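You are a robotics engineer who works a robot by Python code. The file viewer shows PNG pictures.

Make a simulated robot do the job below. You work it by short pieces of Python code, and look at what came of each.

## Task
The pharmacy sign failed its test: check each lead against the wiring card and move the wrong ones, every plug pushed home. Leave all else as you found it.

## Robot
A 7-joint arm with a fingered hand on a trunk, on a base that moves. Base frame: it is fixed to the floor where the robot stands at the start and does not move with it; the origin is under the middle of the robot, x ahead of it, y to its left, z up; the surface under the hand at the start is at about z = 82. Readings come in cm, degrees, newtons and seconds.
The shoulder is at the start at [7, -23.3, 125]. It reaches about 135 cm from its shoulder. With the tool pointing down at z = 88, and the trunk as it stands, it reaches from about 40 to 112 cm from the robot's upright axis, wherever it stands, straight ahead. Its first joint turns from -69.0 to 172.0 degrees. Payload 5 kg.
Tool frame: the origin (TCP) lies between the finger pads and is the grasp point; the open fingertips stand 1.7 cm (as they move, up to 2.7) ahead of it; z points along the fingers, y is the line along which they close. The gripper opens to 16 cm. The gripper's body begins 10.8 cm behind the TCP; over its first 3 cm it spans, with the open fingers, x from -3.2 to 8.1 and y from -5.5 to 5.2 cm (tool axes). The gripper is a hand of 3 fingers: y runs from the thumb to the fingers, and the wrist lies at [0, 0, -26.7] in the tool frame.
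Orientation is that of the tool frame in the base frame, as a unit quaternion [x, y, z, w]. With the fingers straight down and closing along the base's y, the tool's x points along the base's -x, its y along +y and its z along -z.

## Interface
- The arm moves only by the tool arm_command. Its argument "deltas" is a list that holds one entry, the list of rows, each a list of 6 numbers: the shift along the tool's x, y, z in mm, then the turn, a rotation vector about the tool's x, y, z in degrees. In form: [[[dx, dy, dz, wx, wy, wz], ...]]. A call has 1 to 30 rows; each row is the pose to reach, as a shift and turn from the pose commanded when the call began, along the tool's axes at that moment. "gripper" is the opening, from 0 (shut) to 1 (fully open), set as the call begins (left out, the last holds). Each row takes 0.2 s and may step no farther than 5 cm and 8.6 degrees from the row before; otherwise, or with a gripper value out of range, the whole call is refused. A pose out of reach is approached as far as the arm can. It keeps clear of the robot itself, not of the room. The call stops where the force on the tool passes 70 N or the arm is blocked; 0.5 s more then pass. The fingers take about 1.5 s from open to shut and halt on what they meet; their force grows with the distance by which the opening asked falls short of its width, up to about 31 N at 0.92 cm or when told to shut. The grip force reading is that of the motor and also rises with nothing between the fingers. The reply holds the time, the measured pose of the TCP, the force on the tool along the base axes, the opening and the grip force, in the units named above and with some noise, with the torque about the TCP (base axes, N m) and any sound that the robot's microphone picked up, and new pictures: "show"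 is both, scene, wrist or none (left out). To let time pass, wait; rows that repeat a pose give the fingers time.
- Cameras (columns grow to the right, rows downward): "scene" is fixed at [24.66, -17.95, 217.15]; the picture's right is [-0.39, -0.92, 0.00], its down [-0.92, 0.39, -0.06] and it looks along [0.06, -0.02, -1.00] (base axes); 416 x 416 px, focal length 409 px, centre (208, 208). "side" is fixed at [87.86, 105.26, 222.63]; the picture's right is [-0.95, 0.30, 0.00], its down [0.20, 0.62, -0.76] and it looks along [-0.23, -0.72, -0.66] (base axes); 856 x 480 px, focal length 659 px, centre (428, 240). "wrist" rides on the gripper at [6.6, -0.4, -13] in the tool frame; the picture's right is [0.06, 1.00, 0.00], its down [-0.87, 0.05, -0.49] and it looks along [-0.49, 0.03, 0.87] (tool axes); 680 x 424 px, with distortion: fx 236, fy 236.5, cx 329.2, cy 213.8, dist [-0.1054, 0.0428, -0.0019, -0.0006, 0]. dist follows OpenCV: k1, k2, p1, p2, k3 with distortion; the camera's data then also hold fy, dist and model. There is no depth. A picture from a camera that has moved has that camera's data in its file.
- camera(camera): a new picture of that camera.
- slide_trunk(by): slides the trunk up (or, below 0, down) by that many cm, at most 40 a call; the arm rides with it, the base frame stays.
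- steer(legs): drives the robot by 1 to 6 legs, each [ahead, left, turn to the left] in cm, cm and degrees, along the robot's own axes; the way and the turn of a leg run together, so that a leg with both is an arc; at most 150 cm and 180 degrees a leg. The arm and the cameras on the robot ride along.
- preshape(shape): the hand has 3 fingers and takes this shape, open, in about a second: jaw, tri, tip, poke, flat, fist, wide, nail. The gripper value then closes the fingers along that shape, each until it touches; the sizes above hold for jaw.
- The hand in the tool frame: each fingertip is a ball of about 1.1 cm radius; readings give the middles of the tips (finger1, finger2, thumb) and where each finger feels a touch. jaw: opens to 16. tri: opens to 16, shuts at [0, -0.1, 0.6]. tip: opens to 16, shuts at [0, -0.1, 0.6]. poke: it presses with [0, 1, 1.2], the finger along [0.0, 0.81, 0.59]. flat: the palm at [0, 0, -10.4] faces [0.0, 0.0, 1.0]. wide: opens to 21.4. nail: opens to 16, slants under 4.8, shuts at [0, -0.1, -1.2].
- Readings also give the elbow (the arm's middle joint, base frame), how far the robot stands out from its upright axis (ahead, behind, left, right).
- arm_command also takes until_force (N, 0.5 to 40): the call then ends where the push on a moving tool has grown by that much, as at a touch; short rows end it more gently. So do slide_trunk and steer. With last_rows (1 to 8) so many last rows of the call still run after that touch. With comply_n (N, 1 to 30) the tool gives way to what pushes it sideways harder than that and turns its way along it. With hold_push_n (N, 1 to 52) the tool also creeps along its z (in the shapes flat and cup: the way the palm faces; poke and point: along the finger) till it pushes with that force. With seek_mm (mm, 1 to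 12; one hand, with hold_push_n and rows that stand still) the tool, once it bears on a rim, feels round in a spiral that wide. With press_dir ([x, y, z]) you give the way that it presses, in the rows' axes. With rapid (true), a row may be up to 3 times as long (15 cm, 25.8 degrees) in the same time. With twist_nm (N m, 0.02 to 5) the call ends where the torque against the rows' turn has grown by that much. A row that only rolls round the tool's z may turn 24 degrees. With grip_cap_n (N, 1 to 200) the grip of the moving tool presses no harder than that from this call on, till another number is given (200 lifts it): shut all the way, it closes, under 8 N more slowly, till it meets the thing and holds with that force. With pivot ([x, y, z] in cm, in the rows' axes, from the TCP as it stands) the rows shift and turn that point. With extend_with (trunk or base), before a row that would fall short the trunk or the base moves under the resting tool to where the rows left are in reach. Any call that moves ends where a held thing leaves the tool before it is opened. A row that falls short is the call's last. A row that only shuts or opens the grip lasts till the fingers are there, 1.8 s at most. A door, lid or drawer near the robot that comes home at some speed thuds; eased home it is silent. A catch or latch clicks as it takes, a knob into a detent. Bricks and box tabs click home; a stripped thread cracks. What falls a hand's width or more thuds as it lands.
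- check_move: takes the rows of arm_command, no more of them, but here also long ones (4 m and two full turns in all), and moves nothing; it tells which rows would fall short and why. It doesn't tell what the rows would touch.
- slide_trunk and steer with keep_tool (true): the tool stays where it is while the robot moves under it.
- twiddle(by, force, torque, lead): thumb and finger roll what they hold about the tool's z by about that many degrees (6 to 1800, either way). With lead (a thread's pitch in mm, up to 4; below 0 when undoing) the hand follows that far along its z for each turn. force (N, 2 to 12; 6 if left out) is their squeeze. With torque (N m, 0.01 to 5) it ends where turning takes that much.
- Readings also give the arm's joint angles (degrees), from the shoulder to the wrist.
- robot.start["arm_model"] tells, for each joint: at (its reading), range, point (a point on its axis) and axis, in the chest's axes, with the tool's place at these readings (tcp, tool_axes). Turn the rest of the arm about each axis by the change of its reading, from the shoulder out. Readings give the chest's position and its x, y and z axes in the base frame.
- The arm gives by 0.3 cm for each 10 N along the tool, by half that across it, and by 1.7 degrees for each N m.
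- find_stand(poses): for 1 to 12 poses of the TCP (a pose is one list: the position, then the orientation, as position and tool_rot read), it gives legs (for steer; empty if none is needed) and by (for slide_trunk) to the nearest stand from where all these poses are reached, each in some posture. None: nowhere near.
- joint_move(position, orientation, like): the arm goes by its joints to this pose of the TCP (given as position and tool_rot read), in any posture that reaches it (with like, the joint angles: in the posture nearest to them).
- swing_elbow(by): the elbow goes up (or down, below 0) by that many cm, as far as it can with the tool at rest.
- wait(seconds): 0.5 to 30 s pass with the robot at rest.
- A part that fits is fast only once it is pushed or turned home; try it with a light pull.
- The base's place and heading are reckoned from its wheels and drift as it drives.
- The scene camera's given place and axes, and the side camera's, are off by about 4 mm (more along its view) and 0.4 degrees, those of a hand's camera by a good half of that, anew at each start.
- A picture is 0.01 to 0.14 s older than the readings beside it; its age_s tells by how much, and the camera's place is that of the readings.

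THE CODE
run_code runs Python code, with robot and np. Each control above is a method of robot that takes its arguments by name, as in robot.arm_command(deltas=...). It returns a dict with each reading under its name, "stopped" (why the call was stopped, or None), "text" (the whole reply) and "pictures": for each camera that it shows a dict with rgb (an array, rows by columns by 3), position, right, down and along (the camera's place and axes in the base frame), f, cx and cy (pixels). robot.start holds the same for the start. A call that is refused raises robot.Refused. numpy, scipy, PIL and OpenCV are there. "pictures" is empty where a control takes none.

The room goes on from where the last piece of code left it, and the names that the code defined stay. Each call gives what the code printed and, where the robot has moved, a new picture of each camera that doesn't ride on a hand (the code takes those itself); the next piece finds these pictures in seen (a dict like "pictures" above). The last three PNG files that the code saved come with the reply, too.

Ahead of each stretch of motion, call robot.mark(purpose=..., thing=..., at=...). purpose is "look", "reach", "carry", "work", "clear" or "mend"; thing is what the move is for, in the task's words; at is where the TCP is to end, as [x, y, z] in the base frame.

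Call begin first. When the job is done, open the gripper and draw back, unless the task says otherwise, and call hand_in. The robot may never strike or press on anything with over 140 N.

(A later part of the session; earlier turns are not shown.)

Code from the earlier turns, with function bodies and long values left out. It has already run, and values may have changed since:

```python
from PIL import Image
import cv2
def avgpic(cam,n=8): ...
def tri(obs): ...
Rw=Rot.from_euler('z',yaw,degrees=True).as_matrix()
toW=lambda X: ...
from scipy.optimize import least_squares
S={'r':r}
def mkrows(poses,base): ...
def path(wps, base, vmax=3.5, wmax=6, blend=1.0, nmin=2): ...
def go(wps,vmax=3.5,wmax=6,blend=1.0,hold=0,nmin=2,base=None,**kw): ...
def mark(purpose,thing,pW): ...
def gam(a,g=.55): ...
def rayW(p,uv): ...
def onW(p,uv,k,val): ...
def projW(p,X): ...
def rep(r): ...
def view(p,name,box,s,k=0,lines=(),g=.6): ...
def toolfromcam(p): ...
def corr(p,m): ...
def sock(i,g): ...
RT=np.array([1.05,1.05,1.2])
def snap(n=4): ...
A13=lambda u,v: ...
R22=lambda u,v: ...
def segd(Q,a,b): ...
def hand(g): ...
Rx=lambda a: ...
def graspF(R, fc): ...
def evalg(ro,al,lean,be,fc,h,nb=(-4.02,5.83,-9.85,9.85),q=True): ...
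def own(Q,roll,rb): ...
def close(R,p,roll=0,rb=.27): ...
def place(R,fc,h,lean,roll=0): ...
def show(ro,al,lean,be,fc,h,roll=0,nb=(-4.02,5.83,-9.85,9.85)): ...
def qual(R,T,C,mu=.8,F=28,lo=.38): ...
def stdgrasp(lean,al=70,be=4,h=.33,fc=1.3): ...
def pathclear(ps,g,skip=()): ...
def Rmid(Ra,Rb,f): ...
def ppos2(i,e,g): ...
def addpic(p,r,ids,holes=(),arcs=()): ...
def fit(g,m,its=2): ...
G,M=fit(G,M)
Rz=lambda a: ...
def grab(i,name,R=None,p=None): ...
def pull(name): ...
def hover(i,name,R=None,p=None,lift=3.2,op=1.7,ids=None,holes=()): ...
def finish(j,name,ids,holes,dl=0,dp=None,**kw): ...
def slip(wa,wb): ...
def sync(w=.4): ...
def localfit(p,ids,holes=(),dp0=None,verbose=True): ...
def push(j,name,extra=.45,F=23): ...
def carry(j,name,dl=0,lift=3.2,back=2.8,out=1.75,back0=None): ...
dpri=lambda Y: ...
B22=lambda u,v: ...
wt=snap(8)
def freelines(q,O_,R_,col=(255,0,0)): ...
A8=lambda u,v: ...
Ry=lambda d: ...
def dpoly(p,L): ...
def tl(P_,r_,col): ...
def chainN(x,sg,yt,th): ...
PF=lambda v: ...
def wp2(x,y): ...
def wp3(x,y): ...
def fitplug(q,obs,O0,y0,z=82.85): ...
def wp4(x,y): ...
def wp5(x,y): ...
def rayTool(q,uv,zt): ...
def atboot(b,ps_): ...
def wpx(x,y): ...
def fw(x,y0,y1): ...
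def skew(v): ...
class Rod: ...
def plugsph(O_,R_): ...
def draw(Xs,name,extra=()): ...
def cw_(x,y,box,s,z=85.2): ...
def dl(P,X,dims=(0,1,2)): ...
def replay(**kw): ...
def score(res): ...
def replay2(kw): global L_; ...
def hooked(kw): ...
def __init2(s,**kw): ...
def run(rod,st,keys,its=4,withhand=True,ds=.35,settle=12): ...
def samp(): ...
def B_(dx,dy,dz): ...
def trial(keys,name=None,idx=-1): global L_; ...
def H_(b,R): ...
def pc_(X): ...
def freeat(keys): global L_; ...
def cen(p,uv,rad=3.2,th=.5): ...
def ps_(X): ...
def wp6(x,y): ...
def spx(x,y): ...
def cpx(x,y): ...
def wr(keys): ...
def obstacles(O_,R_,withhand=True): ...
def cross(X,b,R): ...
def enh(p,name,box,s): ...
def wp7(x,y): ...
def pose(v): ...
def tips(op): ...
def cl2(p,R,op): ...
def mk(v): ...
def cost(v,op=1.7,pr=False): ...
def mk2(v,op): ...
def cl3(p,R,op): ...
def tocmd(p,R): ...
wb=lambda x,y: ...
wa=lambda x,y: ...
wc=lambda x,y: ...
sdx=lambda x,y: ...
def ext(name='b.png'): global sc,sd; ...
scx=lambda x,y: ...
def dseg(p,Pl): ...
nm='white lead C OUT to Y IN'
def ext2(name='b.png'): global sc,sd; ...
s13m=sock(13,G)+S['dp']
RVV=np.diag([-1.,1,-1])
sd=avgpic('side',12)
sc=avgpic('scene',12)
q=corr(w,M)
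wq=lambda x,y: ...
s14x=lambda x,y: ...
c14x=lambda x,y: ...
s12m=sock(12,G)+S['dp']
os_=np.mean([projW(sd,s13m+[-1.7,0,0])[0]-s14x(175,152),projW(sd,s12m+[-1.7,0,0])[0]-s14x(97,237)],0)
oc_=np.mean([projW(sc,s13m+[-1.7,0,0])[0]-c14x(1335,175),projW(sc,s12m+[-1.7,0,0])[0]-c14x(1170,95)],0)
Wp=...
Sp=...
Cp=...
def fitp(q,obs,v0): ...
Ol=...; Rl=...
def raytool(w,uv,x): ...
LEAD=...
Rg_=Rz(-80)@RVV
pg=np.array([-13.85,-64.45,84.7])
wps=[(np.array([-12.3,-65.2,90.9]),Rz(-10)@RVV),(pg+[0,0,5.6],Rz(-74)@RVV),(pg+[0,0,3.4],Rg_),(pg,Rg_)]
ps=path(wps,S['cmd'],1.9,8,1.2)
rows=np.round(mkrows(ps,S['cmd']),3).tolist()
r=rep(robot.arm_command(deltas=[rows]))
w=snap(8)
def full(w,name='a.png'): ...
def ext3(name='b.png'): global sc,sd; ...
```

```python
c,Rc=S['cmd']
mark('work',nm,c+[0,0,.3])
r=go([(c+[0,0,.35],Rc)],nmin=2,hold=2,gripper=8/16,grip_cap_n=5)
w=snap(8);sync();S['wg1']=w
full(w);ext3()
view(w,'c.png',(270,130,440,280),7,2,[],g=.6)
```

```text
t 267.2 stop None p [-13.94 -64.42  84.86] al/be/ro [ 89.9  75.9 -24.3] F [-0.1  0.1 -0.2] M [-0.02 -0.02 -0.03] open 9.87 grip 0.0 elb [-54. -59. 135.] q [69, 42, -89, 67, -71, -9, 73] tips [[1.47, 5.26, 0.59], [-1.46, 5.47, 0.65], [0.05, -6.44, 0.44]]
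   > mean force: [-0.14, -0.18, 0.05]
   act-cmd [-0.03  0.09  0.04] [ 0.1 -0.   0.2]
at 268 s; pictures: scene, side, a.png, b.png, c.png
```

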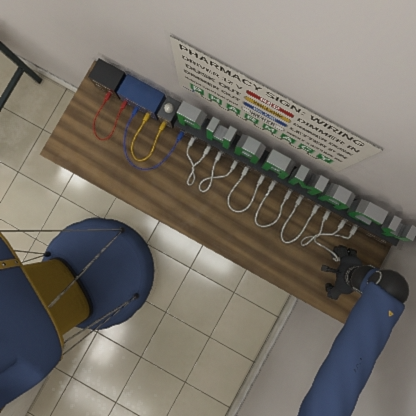

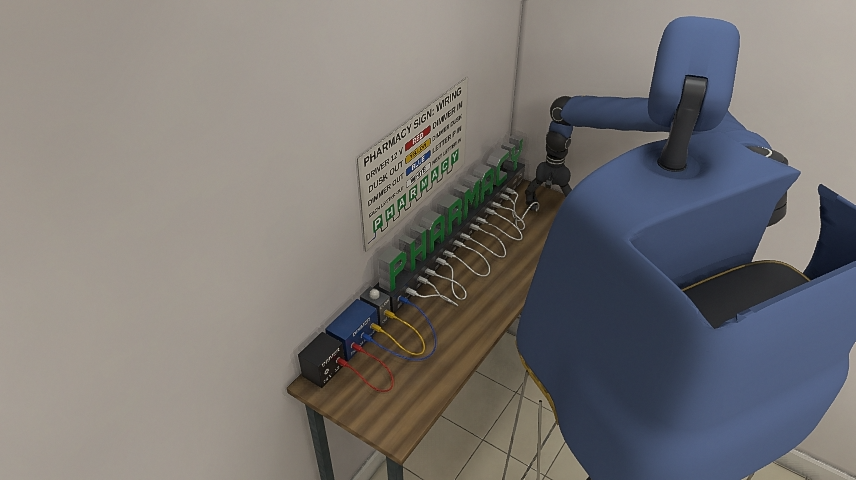

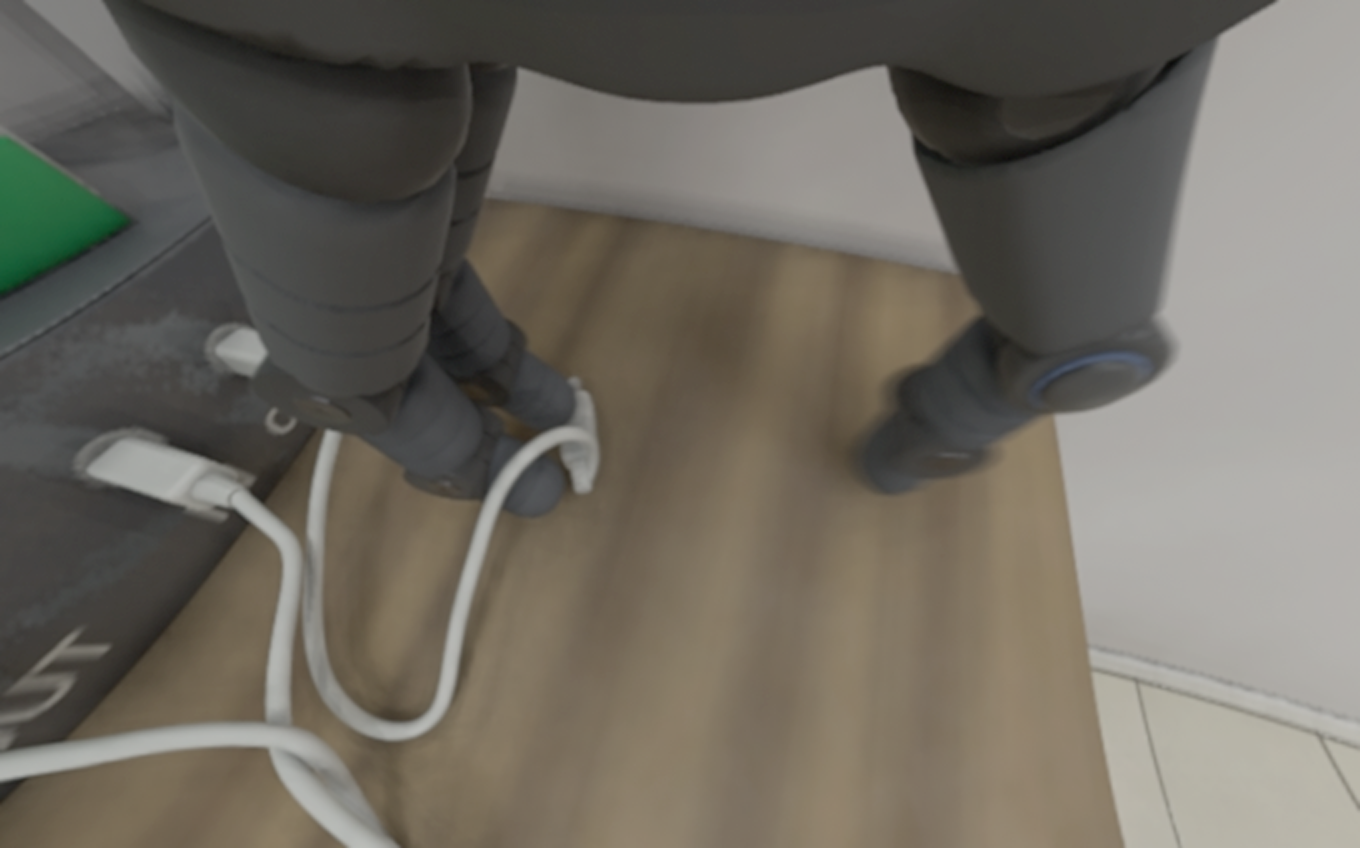

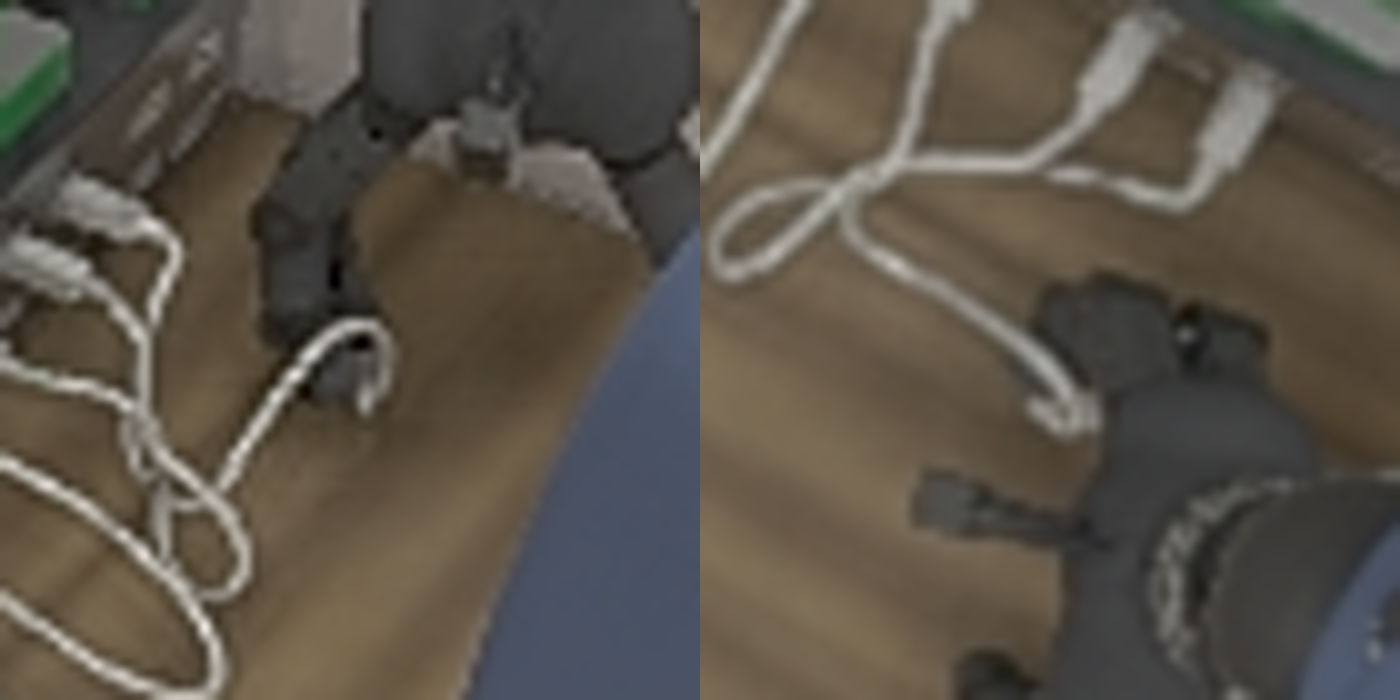

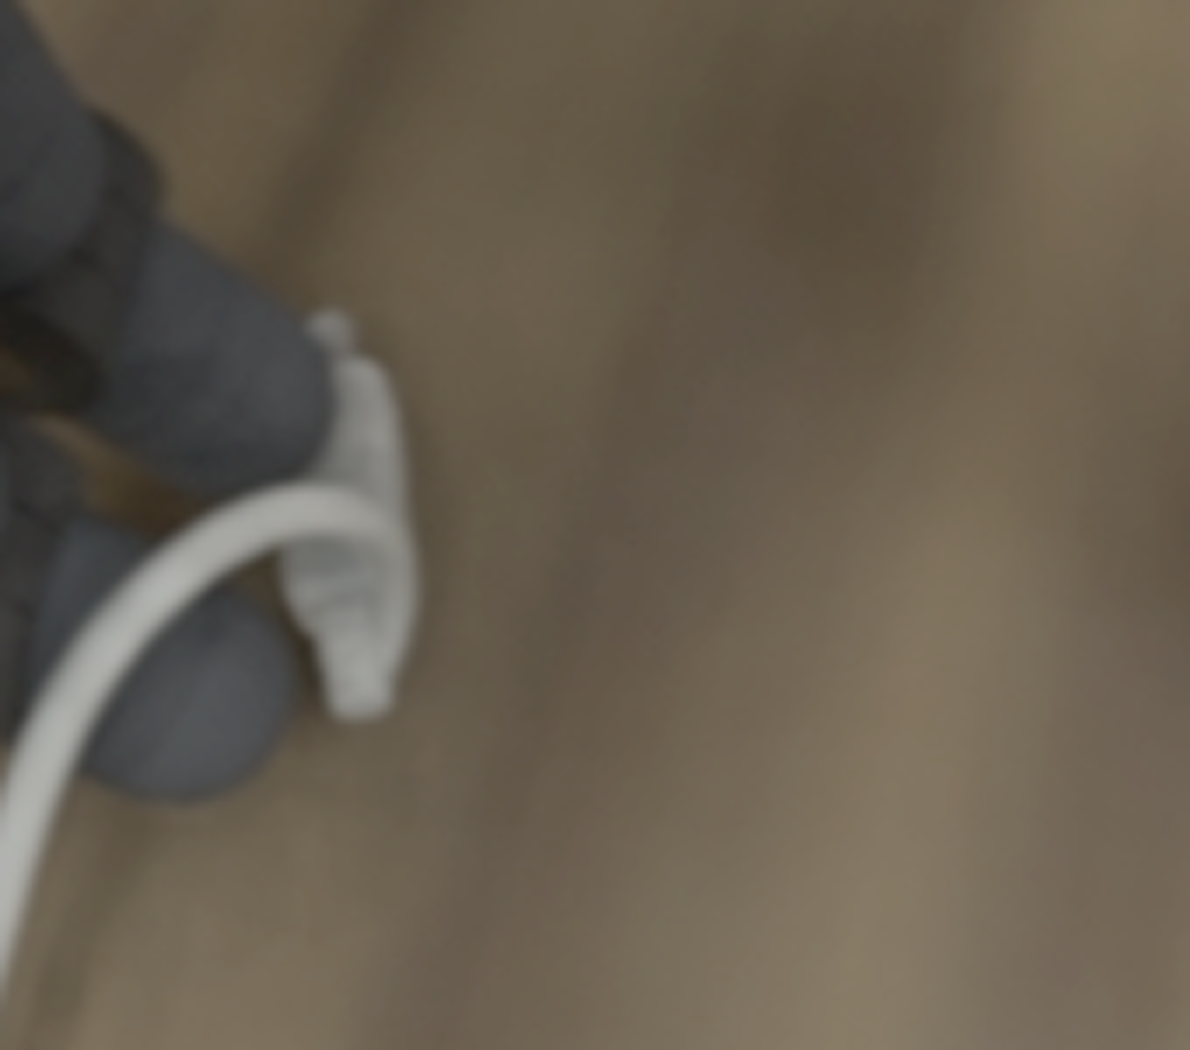

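```python
wq=lambda x,y:np.array([480-(x+.5)/7-.5,290-(y+.5)/7-.5])
q=corr(S['wg0'],M)
Ol,Rl=fitp(q,[((.45,0,0),wq(604,380)),((-.3,.6,.6),wq(543,425)),((-.3,-.6,.6),wq(652,405)),((-3.1,-.6,-.6),wq(700,680)),((-3.1,.6,.6),wq(556,660)),((-4.1,0,0),wq(636,765))],np.array([-8,-66,82.65,-65,0,0.]))
r=rep(robot.arm_command(deltas=[[[0]*6]])) if False else None
w=snap(6);a,Ra=S['act'];q=corr(w,M)
def tipl(q,a,Ra,T): 
    out=[]
    for t,rr in zip(T,RT):
        P_=a+Ra@t;o,_=rayW(q,(0,0));v=P_-o;v/=np.linalg.norm(v);e1=np.cross(v,[0,0,1]);e1/=np.linalg.norm(e1);e2=np.cross(v,e1);s=np.linspace(0,2*np.pi,30)
        out.append((projW(q,P_+rr*(np.cos(s)[:,None]*e1+np.sin(s)[:,None]*e2)),(0,255,0)))
    return out
T=np.array([[1.5,5.08,.6],[-1.5,5.08,.6],[0,-5.2,.5]])
view(w,'c.png',(240,130,440,280),6,2,freelines(q,Ol,Rl)+tipl(q,a,Ra,T),g=.6)
print(((T@Ra.T+a)-Ol)@Rl, a)
```

```text
res [-0.2 -0.6  0.5  0.7 -0.1  0.9 -0.2 -0.9  0.3  0.2 -0.4 -0.1 -0.2 -0.  -0. ] [ -8.51 -66.49  82.65 -64.84  -0.    -0.72]
[[-4.37639582  1.26047733  1.81849331]
 [-1.47724014  0.48935422  1.80220108]
 [-5.56950877 -9.06005792  1.78062808]] [-13.94207294 -64.36717105  85.04552269]
at 268 s; pictures: c.png
```

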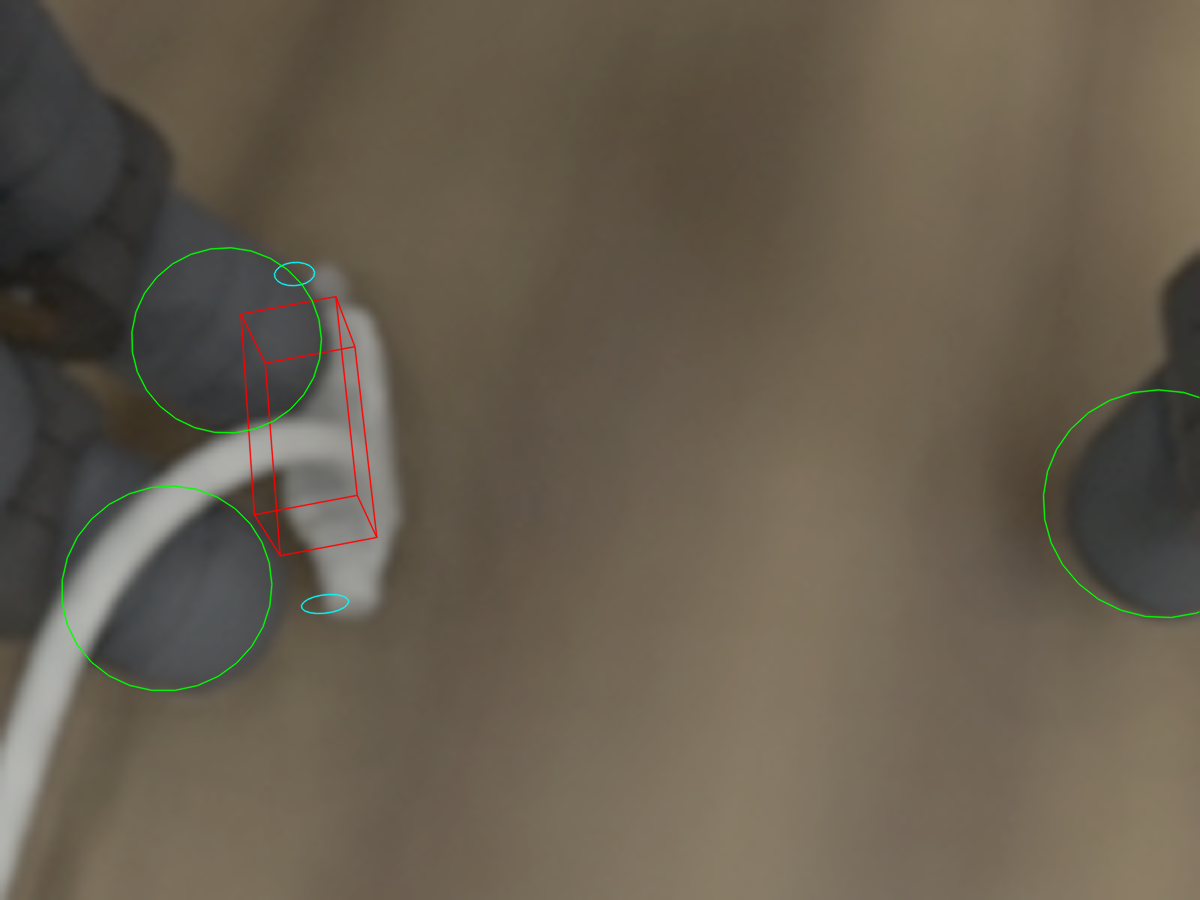

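```python
c,Rc=S['cmd'];a=S['act'][0];ey=Rc[:,1];ex=-Rc[:,0]
dz=83.92-(a[2]+S['r']['position'][2])/2
print(dz)
wps=[(c+ey*1.0+[0,0,-.15],Rc),(c+ey*1.15+[0,0,dz],Rc),(c-ey*2.2+[0,0,dz],Rc)]
mark('work',nm,wps[-1][0])
r=go(wps,.7,4,.35,until_force=4)
w=snap(8);sync();S['wg2']=w;a,Ra=S['act']
full(w);ext3()
view(w,'c.png',(240,130,440,280),6,2,[],g=.6)
```

```text
-1.0327613462581127
t 270.6 stop None p [-16.   -64.85  84.1 ] al/be/ro [ 89.9  75.8 -24.3] F [-0.5 -0.2 -0.3] M [ 0.04 -0.02 -0.01] open 8.06 grip 0.0 elb [-56. -60. 135.] q [68, 44, -89, 68, -70, -10, 73] tips [[1.45, 5.03, 0.58], [-1.53, 5.01, 0.73], [-0.04, -5.27, 0.56]]
   act-cmd [-0.14 -0.13  0.06] [ 0.  0. -0.]
at 271 s; pictures: scene, side, a.png, b.png, c.png
```

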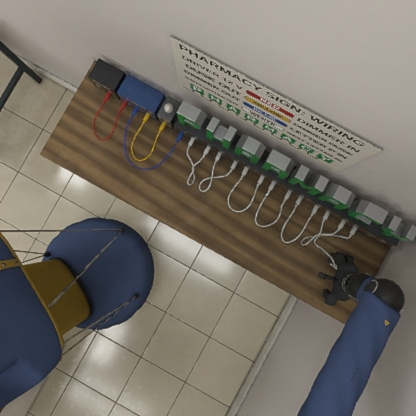

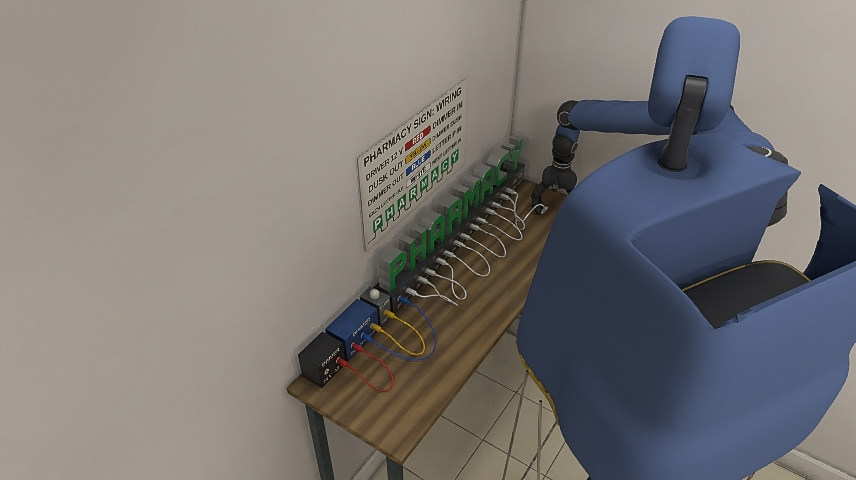

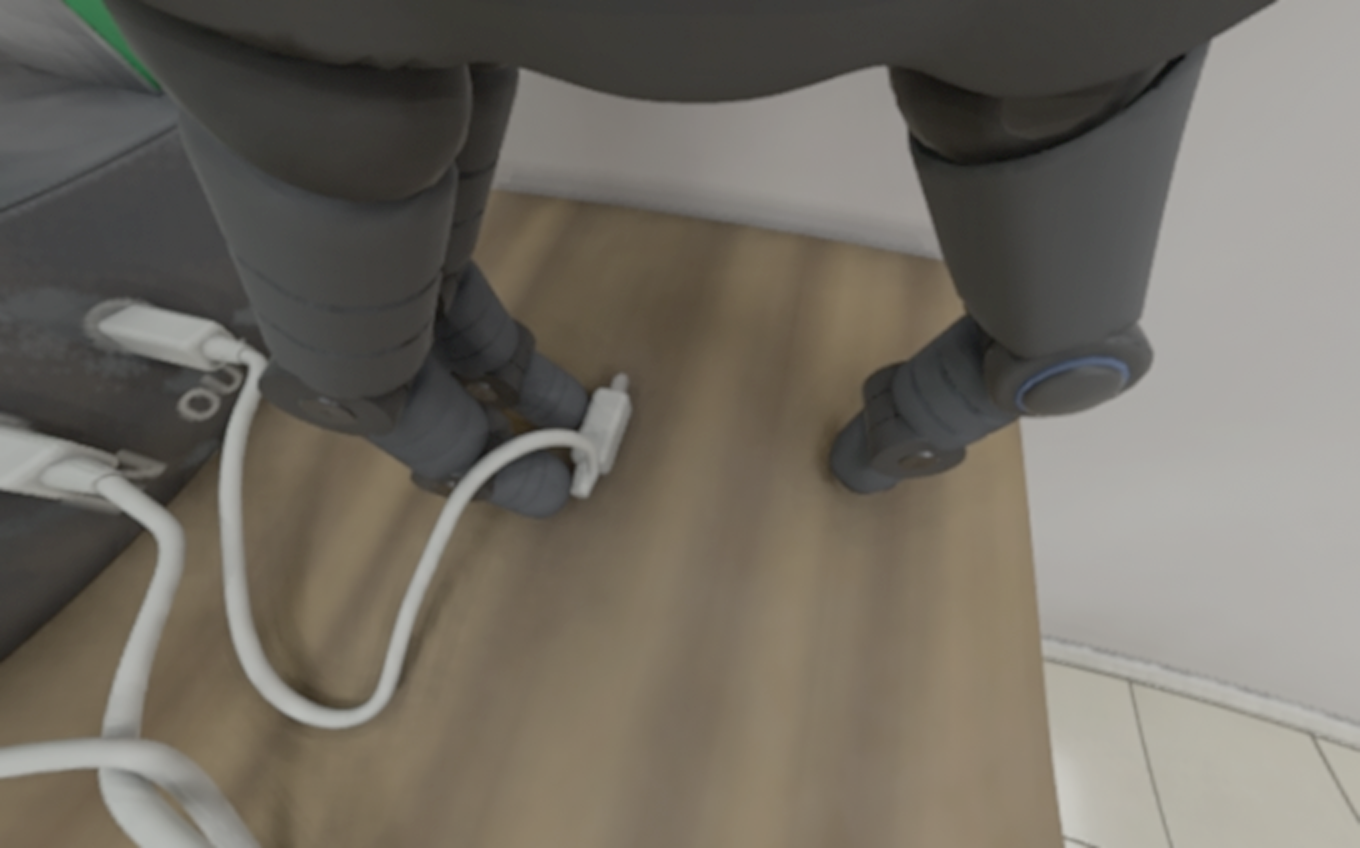

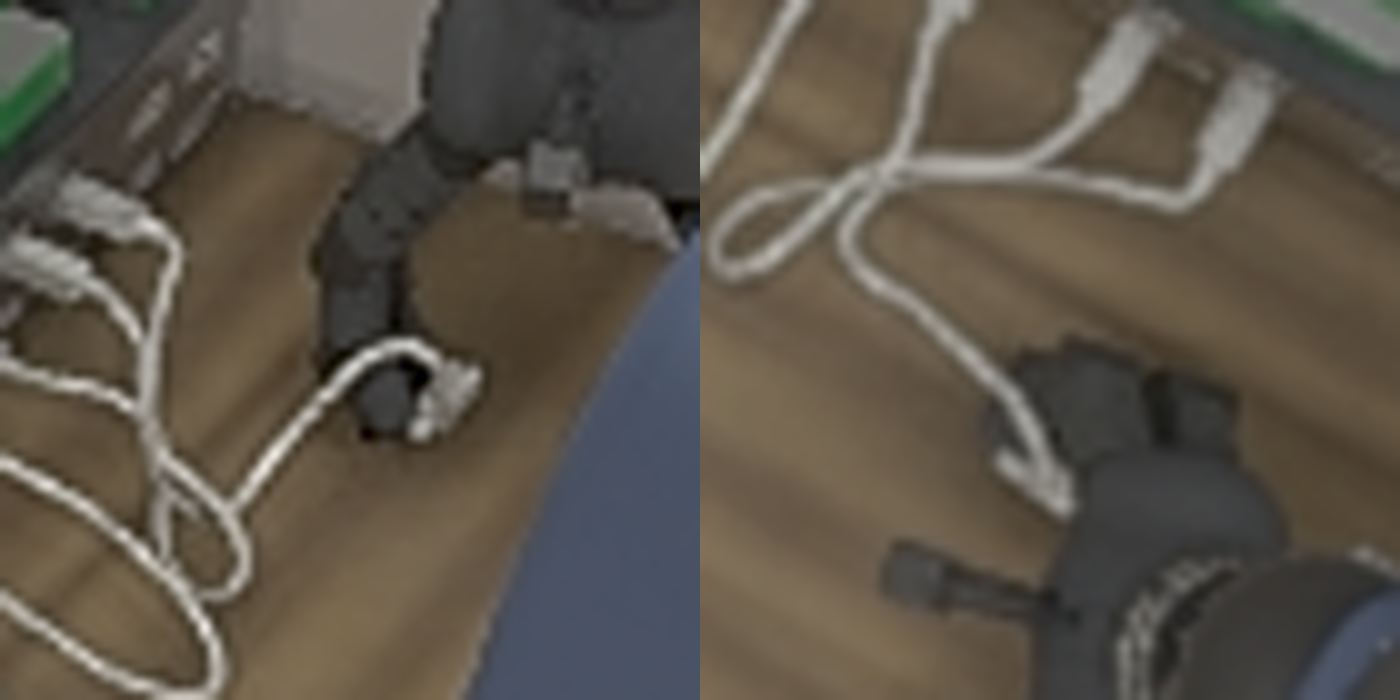

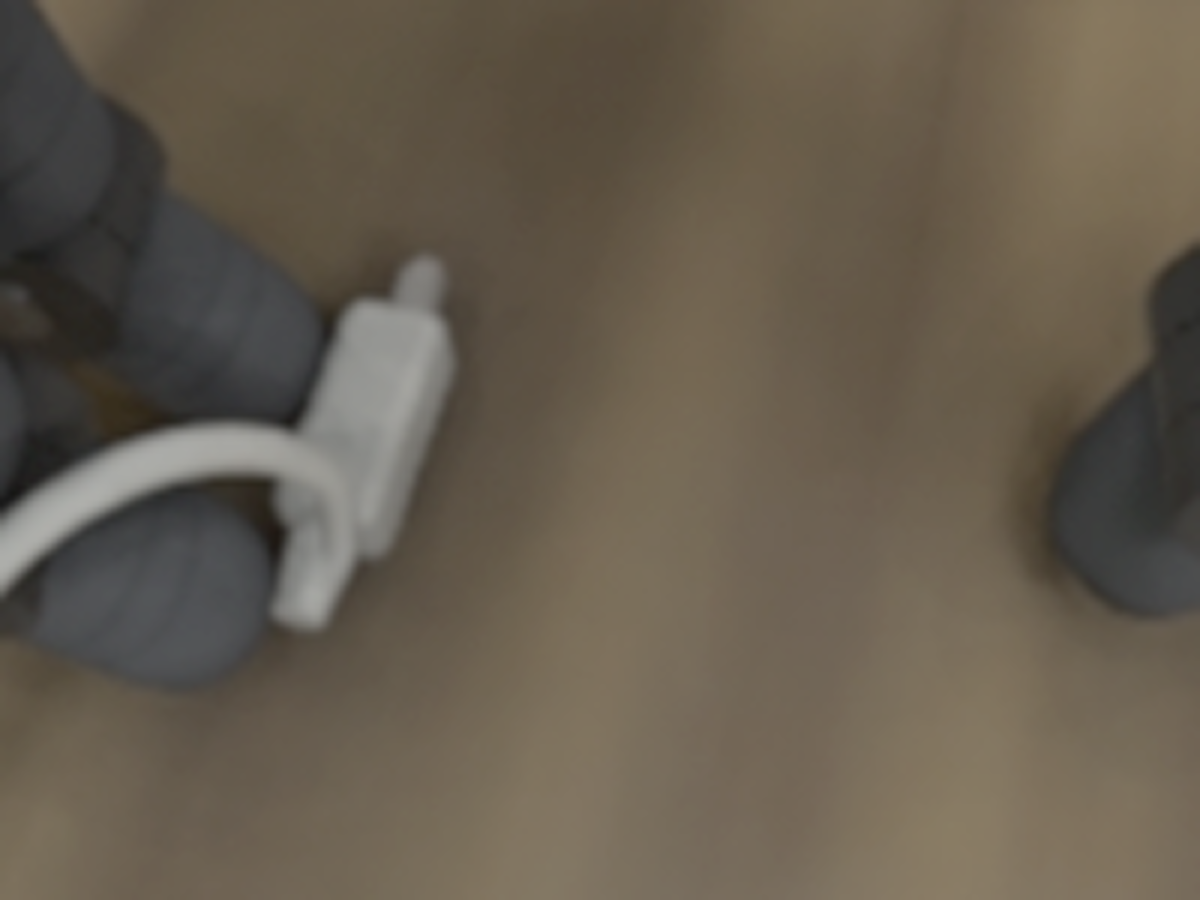

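```python
wq=lambda x,y:np.array([440-(x+.5)/6-.5,280-(y+.5)/6-.5])
w=S['wg2'];q=corr(w,M)
Ol,Rl=fitp(q,[((.45,0,0),wq(424,275)),((-.3,.6,.6),wq(345,298)),((-.3,-.6,.6),wq(442,313)),((-.3,-.6,-.6),wq(460,365)),((-3.1,-.6,-.6),wq(383,562)),((-3.1,.6,.6),wq(272,495)),((-4.1,0,0),wq(300,615))],np.array([-12,-66,82.65,-90,0,0.]))
a,Ra=S['act'];T=np.array(S['r']['fingertips']);print((((T@Ra.T+a)-Ol)@Rl).round(2),a)
view(w,'a.png',(240,130,440,280),6,2,freelines(q,Ol,Rl)+tipl(q,a,Ra,T),g=.6)
c,Rc=S['cmd']
wps=[(c+ey*1.3+[0,0,-.2],Rc)]
mark('reach',nm,wps[-1][0])
r=go(wps,.7,4,nmin=3,hold=1,gripper=5.8/16,until_force=4)
w=snap(8);sync();a,Ra=S['act']
view(w,'c.png',(240,130,440,280),6,2,freelines(corr(w,M),Ol,Rl),g=.6)
```

```text
res [ 0.3 -0.6 -0.5  1.3 -0.6  0.9  0.4  0.2 -1.  -0.9  1.1 -0.5  0.2 -0.2 -0.3  0.4  0. ] [-12.58 -66.9   82.62 -88.36   2.41   0.02]
[[-4.27  1.17  0.68]
 [-1.32  1.59  0.64]
 [-1.28 -8.79  0.83]] [-16.22782437 -64.93919513  84.05535848]
t 271.9 stop None p [-14.76 -64.52  83.77] al/be/ro [ 89.9  75.8 -24.3] F [-0.7 -0.4  0.8] M [-0.01 -0.02  0.01] open 5.94 grip 0.1 elb [-55. -59. 135.] q [68, 43, -89, 66, -71, -9, 72] tips [[1.54, 3.91, -0.4], [-1.53, 3.87, -0.38], [-0.04, -4.05, -0.28]]
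   act-cmd [-0.04  0.01 -0.02] [0.1 0.1 0.1]
at 272 s; pictures: scene, side, a.png, c.png
```

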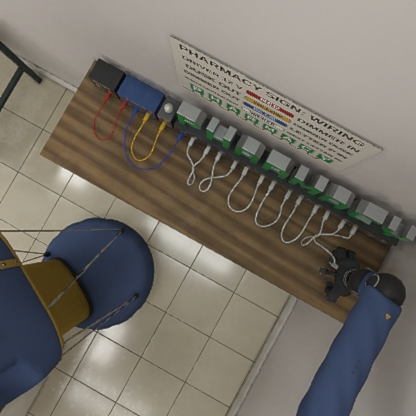

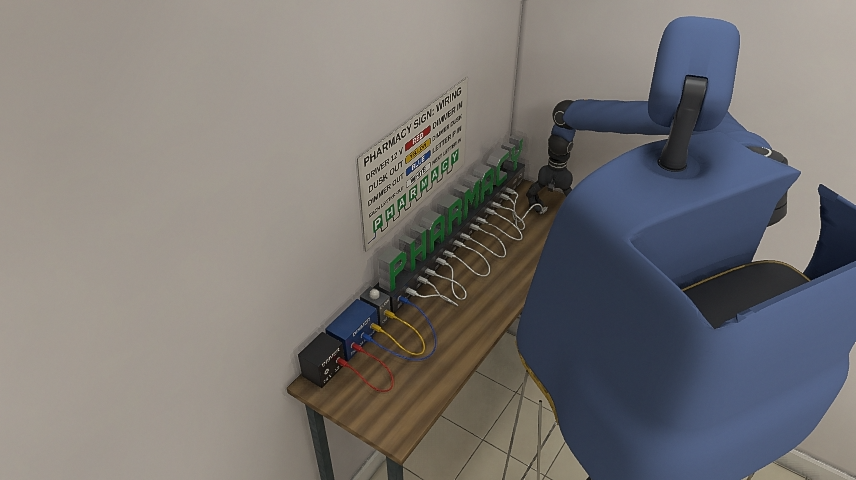

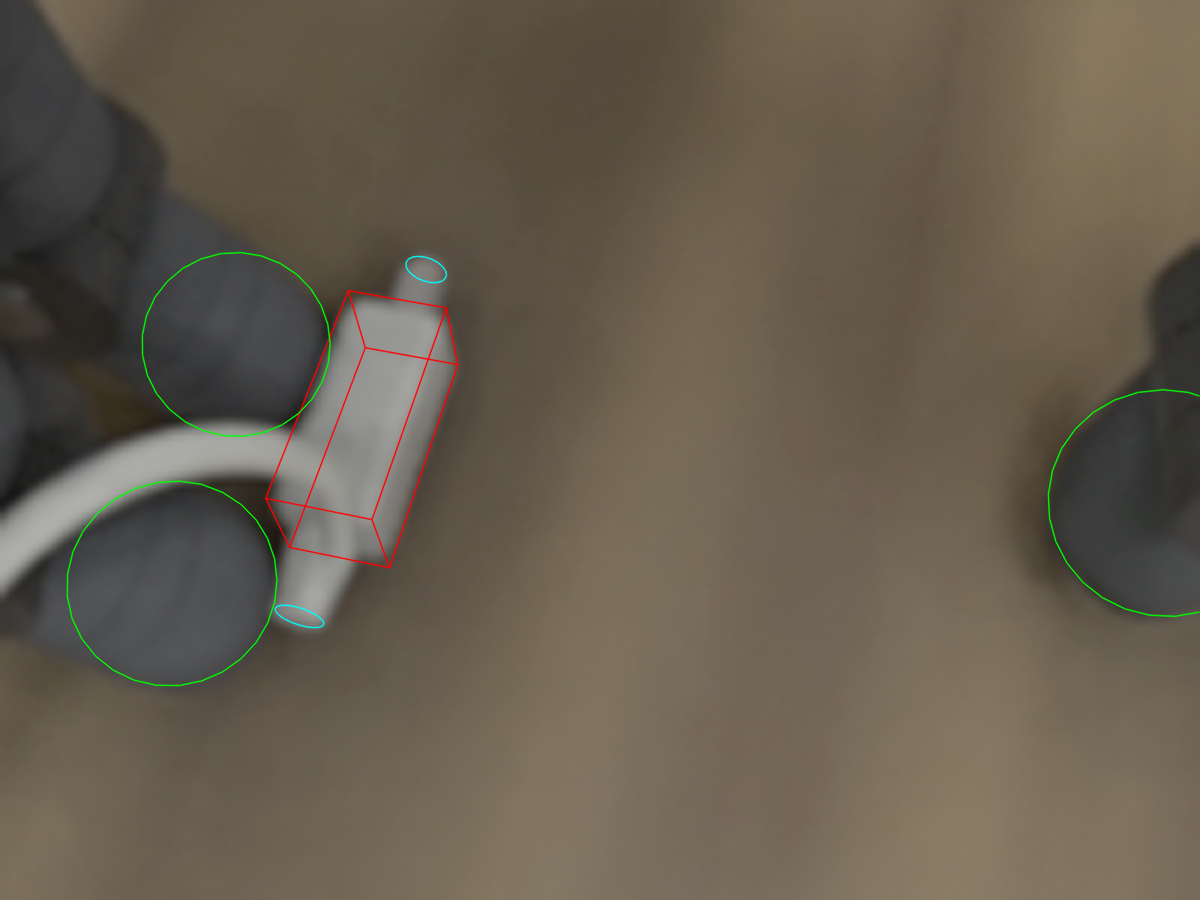

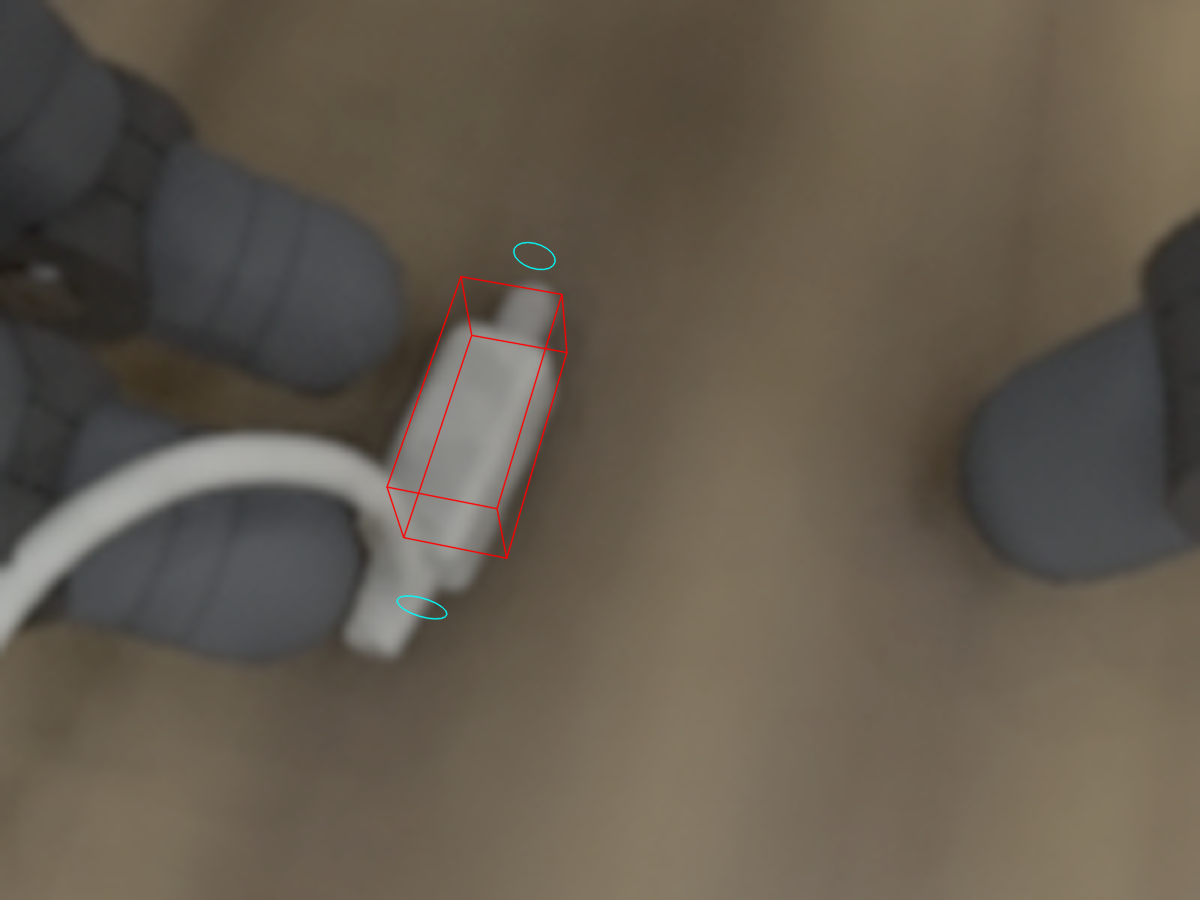

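```python
c,Rc=S['cmd']
Rn2=Rz(-3)@Rc
wps=[(c+ey*1.2+[0,0,-.95],Rc),(c+ey*1.9-ex*.15+[0,0,-1.5],Rn2)]
mark('reach',nm,wps[-1][0])
r=go(wps,.75,4,.4,nmin=4,hold=1,gripper=2.7/16,until_force=4)
w=snap(8);sync();a,Ra=S['act'];S['wg3']=w
view(w,'c.png',(240,130,440,280),6,2,[],g=.6)
full(w);ext3()
```

```text
t 273.5 stop None p [-12.83 -64.04  82.31] al/be/ro [ 89.8  29.3 -67.8] F [-0.6  0.1  0.9] M [ 0.    0.04 -0.02] open 2.73 grip 0.0 elb [-53. -57. 134.] q [67, 40, -88, 63, -70, -10, 74] tips [[1.59, 2.41, -1.24], [-1.48, 2.41, -1.13], [-0.03, -2.54, -1.33]]
   act-cmd [ 0.13 -0.01 -0.01] [-0.2 -0.1  0. ]
at 274 s; pictures: scene, side, c.png, a.png, b.png
```

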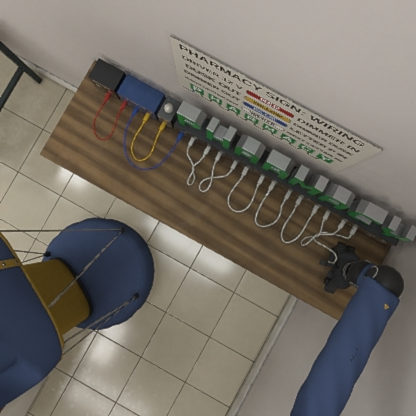

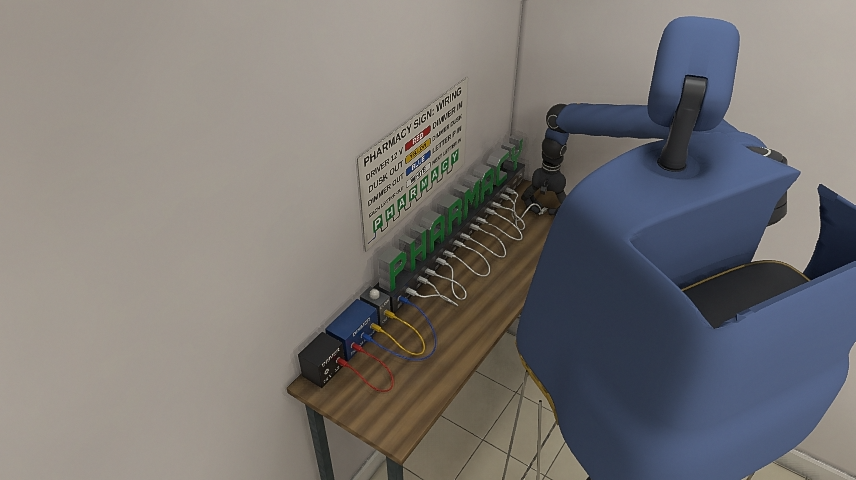

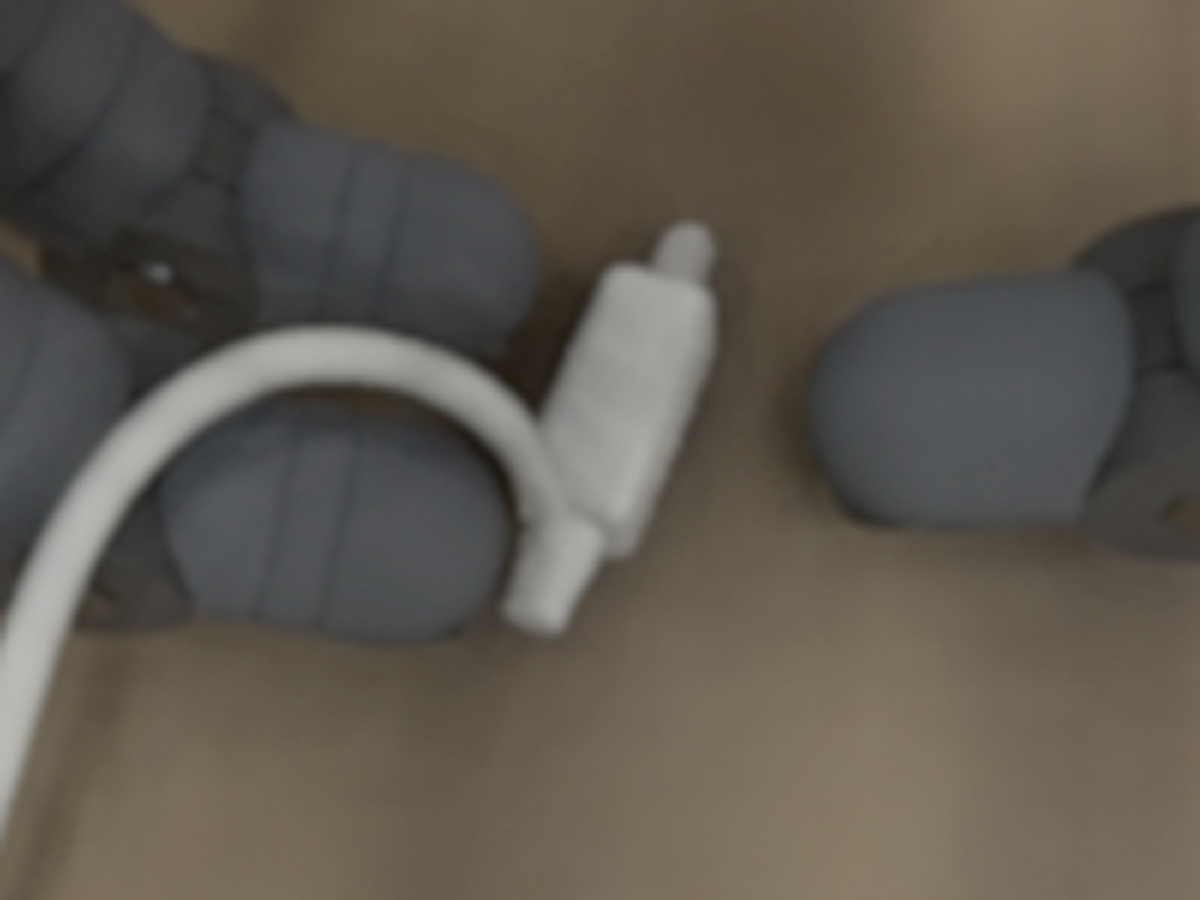

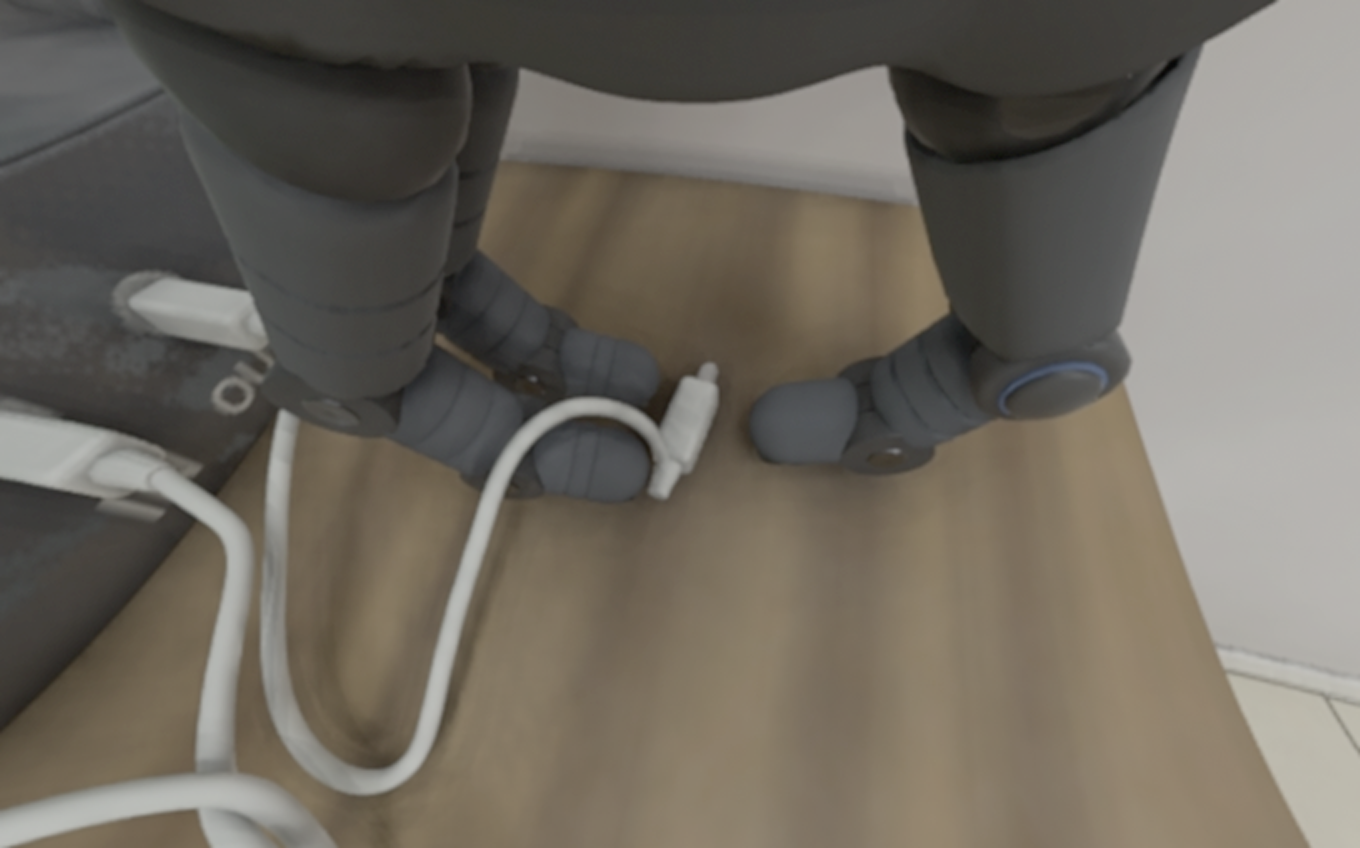

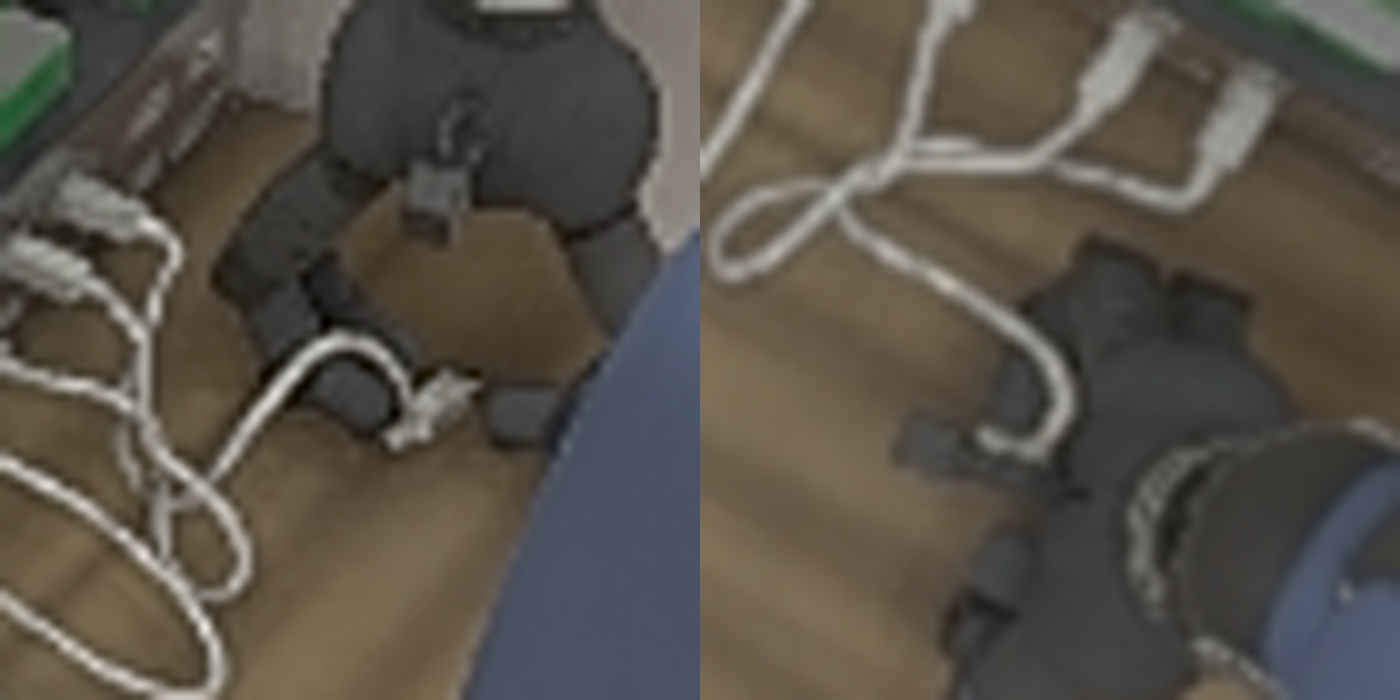

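```python
w=S['wg3'];q=corr(w,M)
def fitp(q,obs,v0,wp=6,wr=15):
    def f(v):
        R_=Rz(v[3])@Ry(v[4])@Rx(v[5]);O_=v[:3]
        low=min((np.array([[-x,a*.6,b*.6] for x in (.3,3.1) for a in(1,-1) for b in (1,-1)])@R_.T+O_)[:,2])
        return np.r_[np.concatenate([projW(q,O_+R_@np.array(P_))[0]-uv for P_,uv in obs]),(low-82.05)*20,v[4]/wp,v[5]/wr]
    s=least_squares(f,v0);print('res',s.fun.round(1),s.x.round(2));return s.x[:3],Rz(s.x[3])@Ry(s.x[4])@Rx(s.x[5])
Ol,Rl=fitp(q,[((.45,0,0),wq(688,245)),((-.3,.6,.6),wq(610,258)),((-.3,-.6,.6),wq(712,283)),((-.3,-.6,-.6),wq(720,342)),((-3.1,-.6,-.6),wq(632,565)),((-3.1,-.6,.6),wq(620,525)),((-4.1,0,0),wq(534,615))],np.array([-12,-66,82.65,-90,0,0.]),15,30)
a,Ra=S['act'];T=np.array(S['r']['fingertips']);print((((T@Ra.T+a)-Ol)@Rl).round(2),a)
view(w,'a.png',(290,160,400,260),10,2,freelines(q,Ol,Rl)+tipl(q,a,Ra,T),g=.6)
Image.fromarray(enh(w,'',(290,160,400,260),10)).save('b.png')
```

```text
res [ 0.1  0.   0.5  1.  -0.9  0.4  0.1 -0.4  0.1 -1.  -0.4  1.1  0.5 -0.9 -0.4 -0.  -0.1] [-12.63 -66.09  82.67 -98.9   -0.11  -3.03]
[[-4.07  1.25  0.94]
 [-1.12  2.1   0.87]
 [-1.14 -3.06  0.79]] [-12.91115904 -64.15326519  82.29358296]
at 274 s; pictures: a.png, b.png
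```

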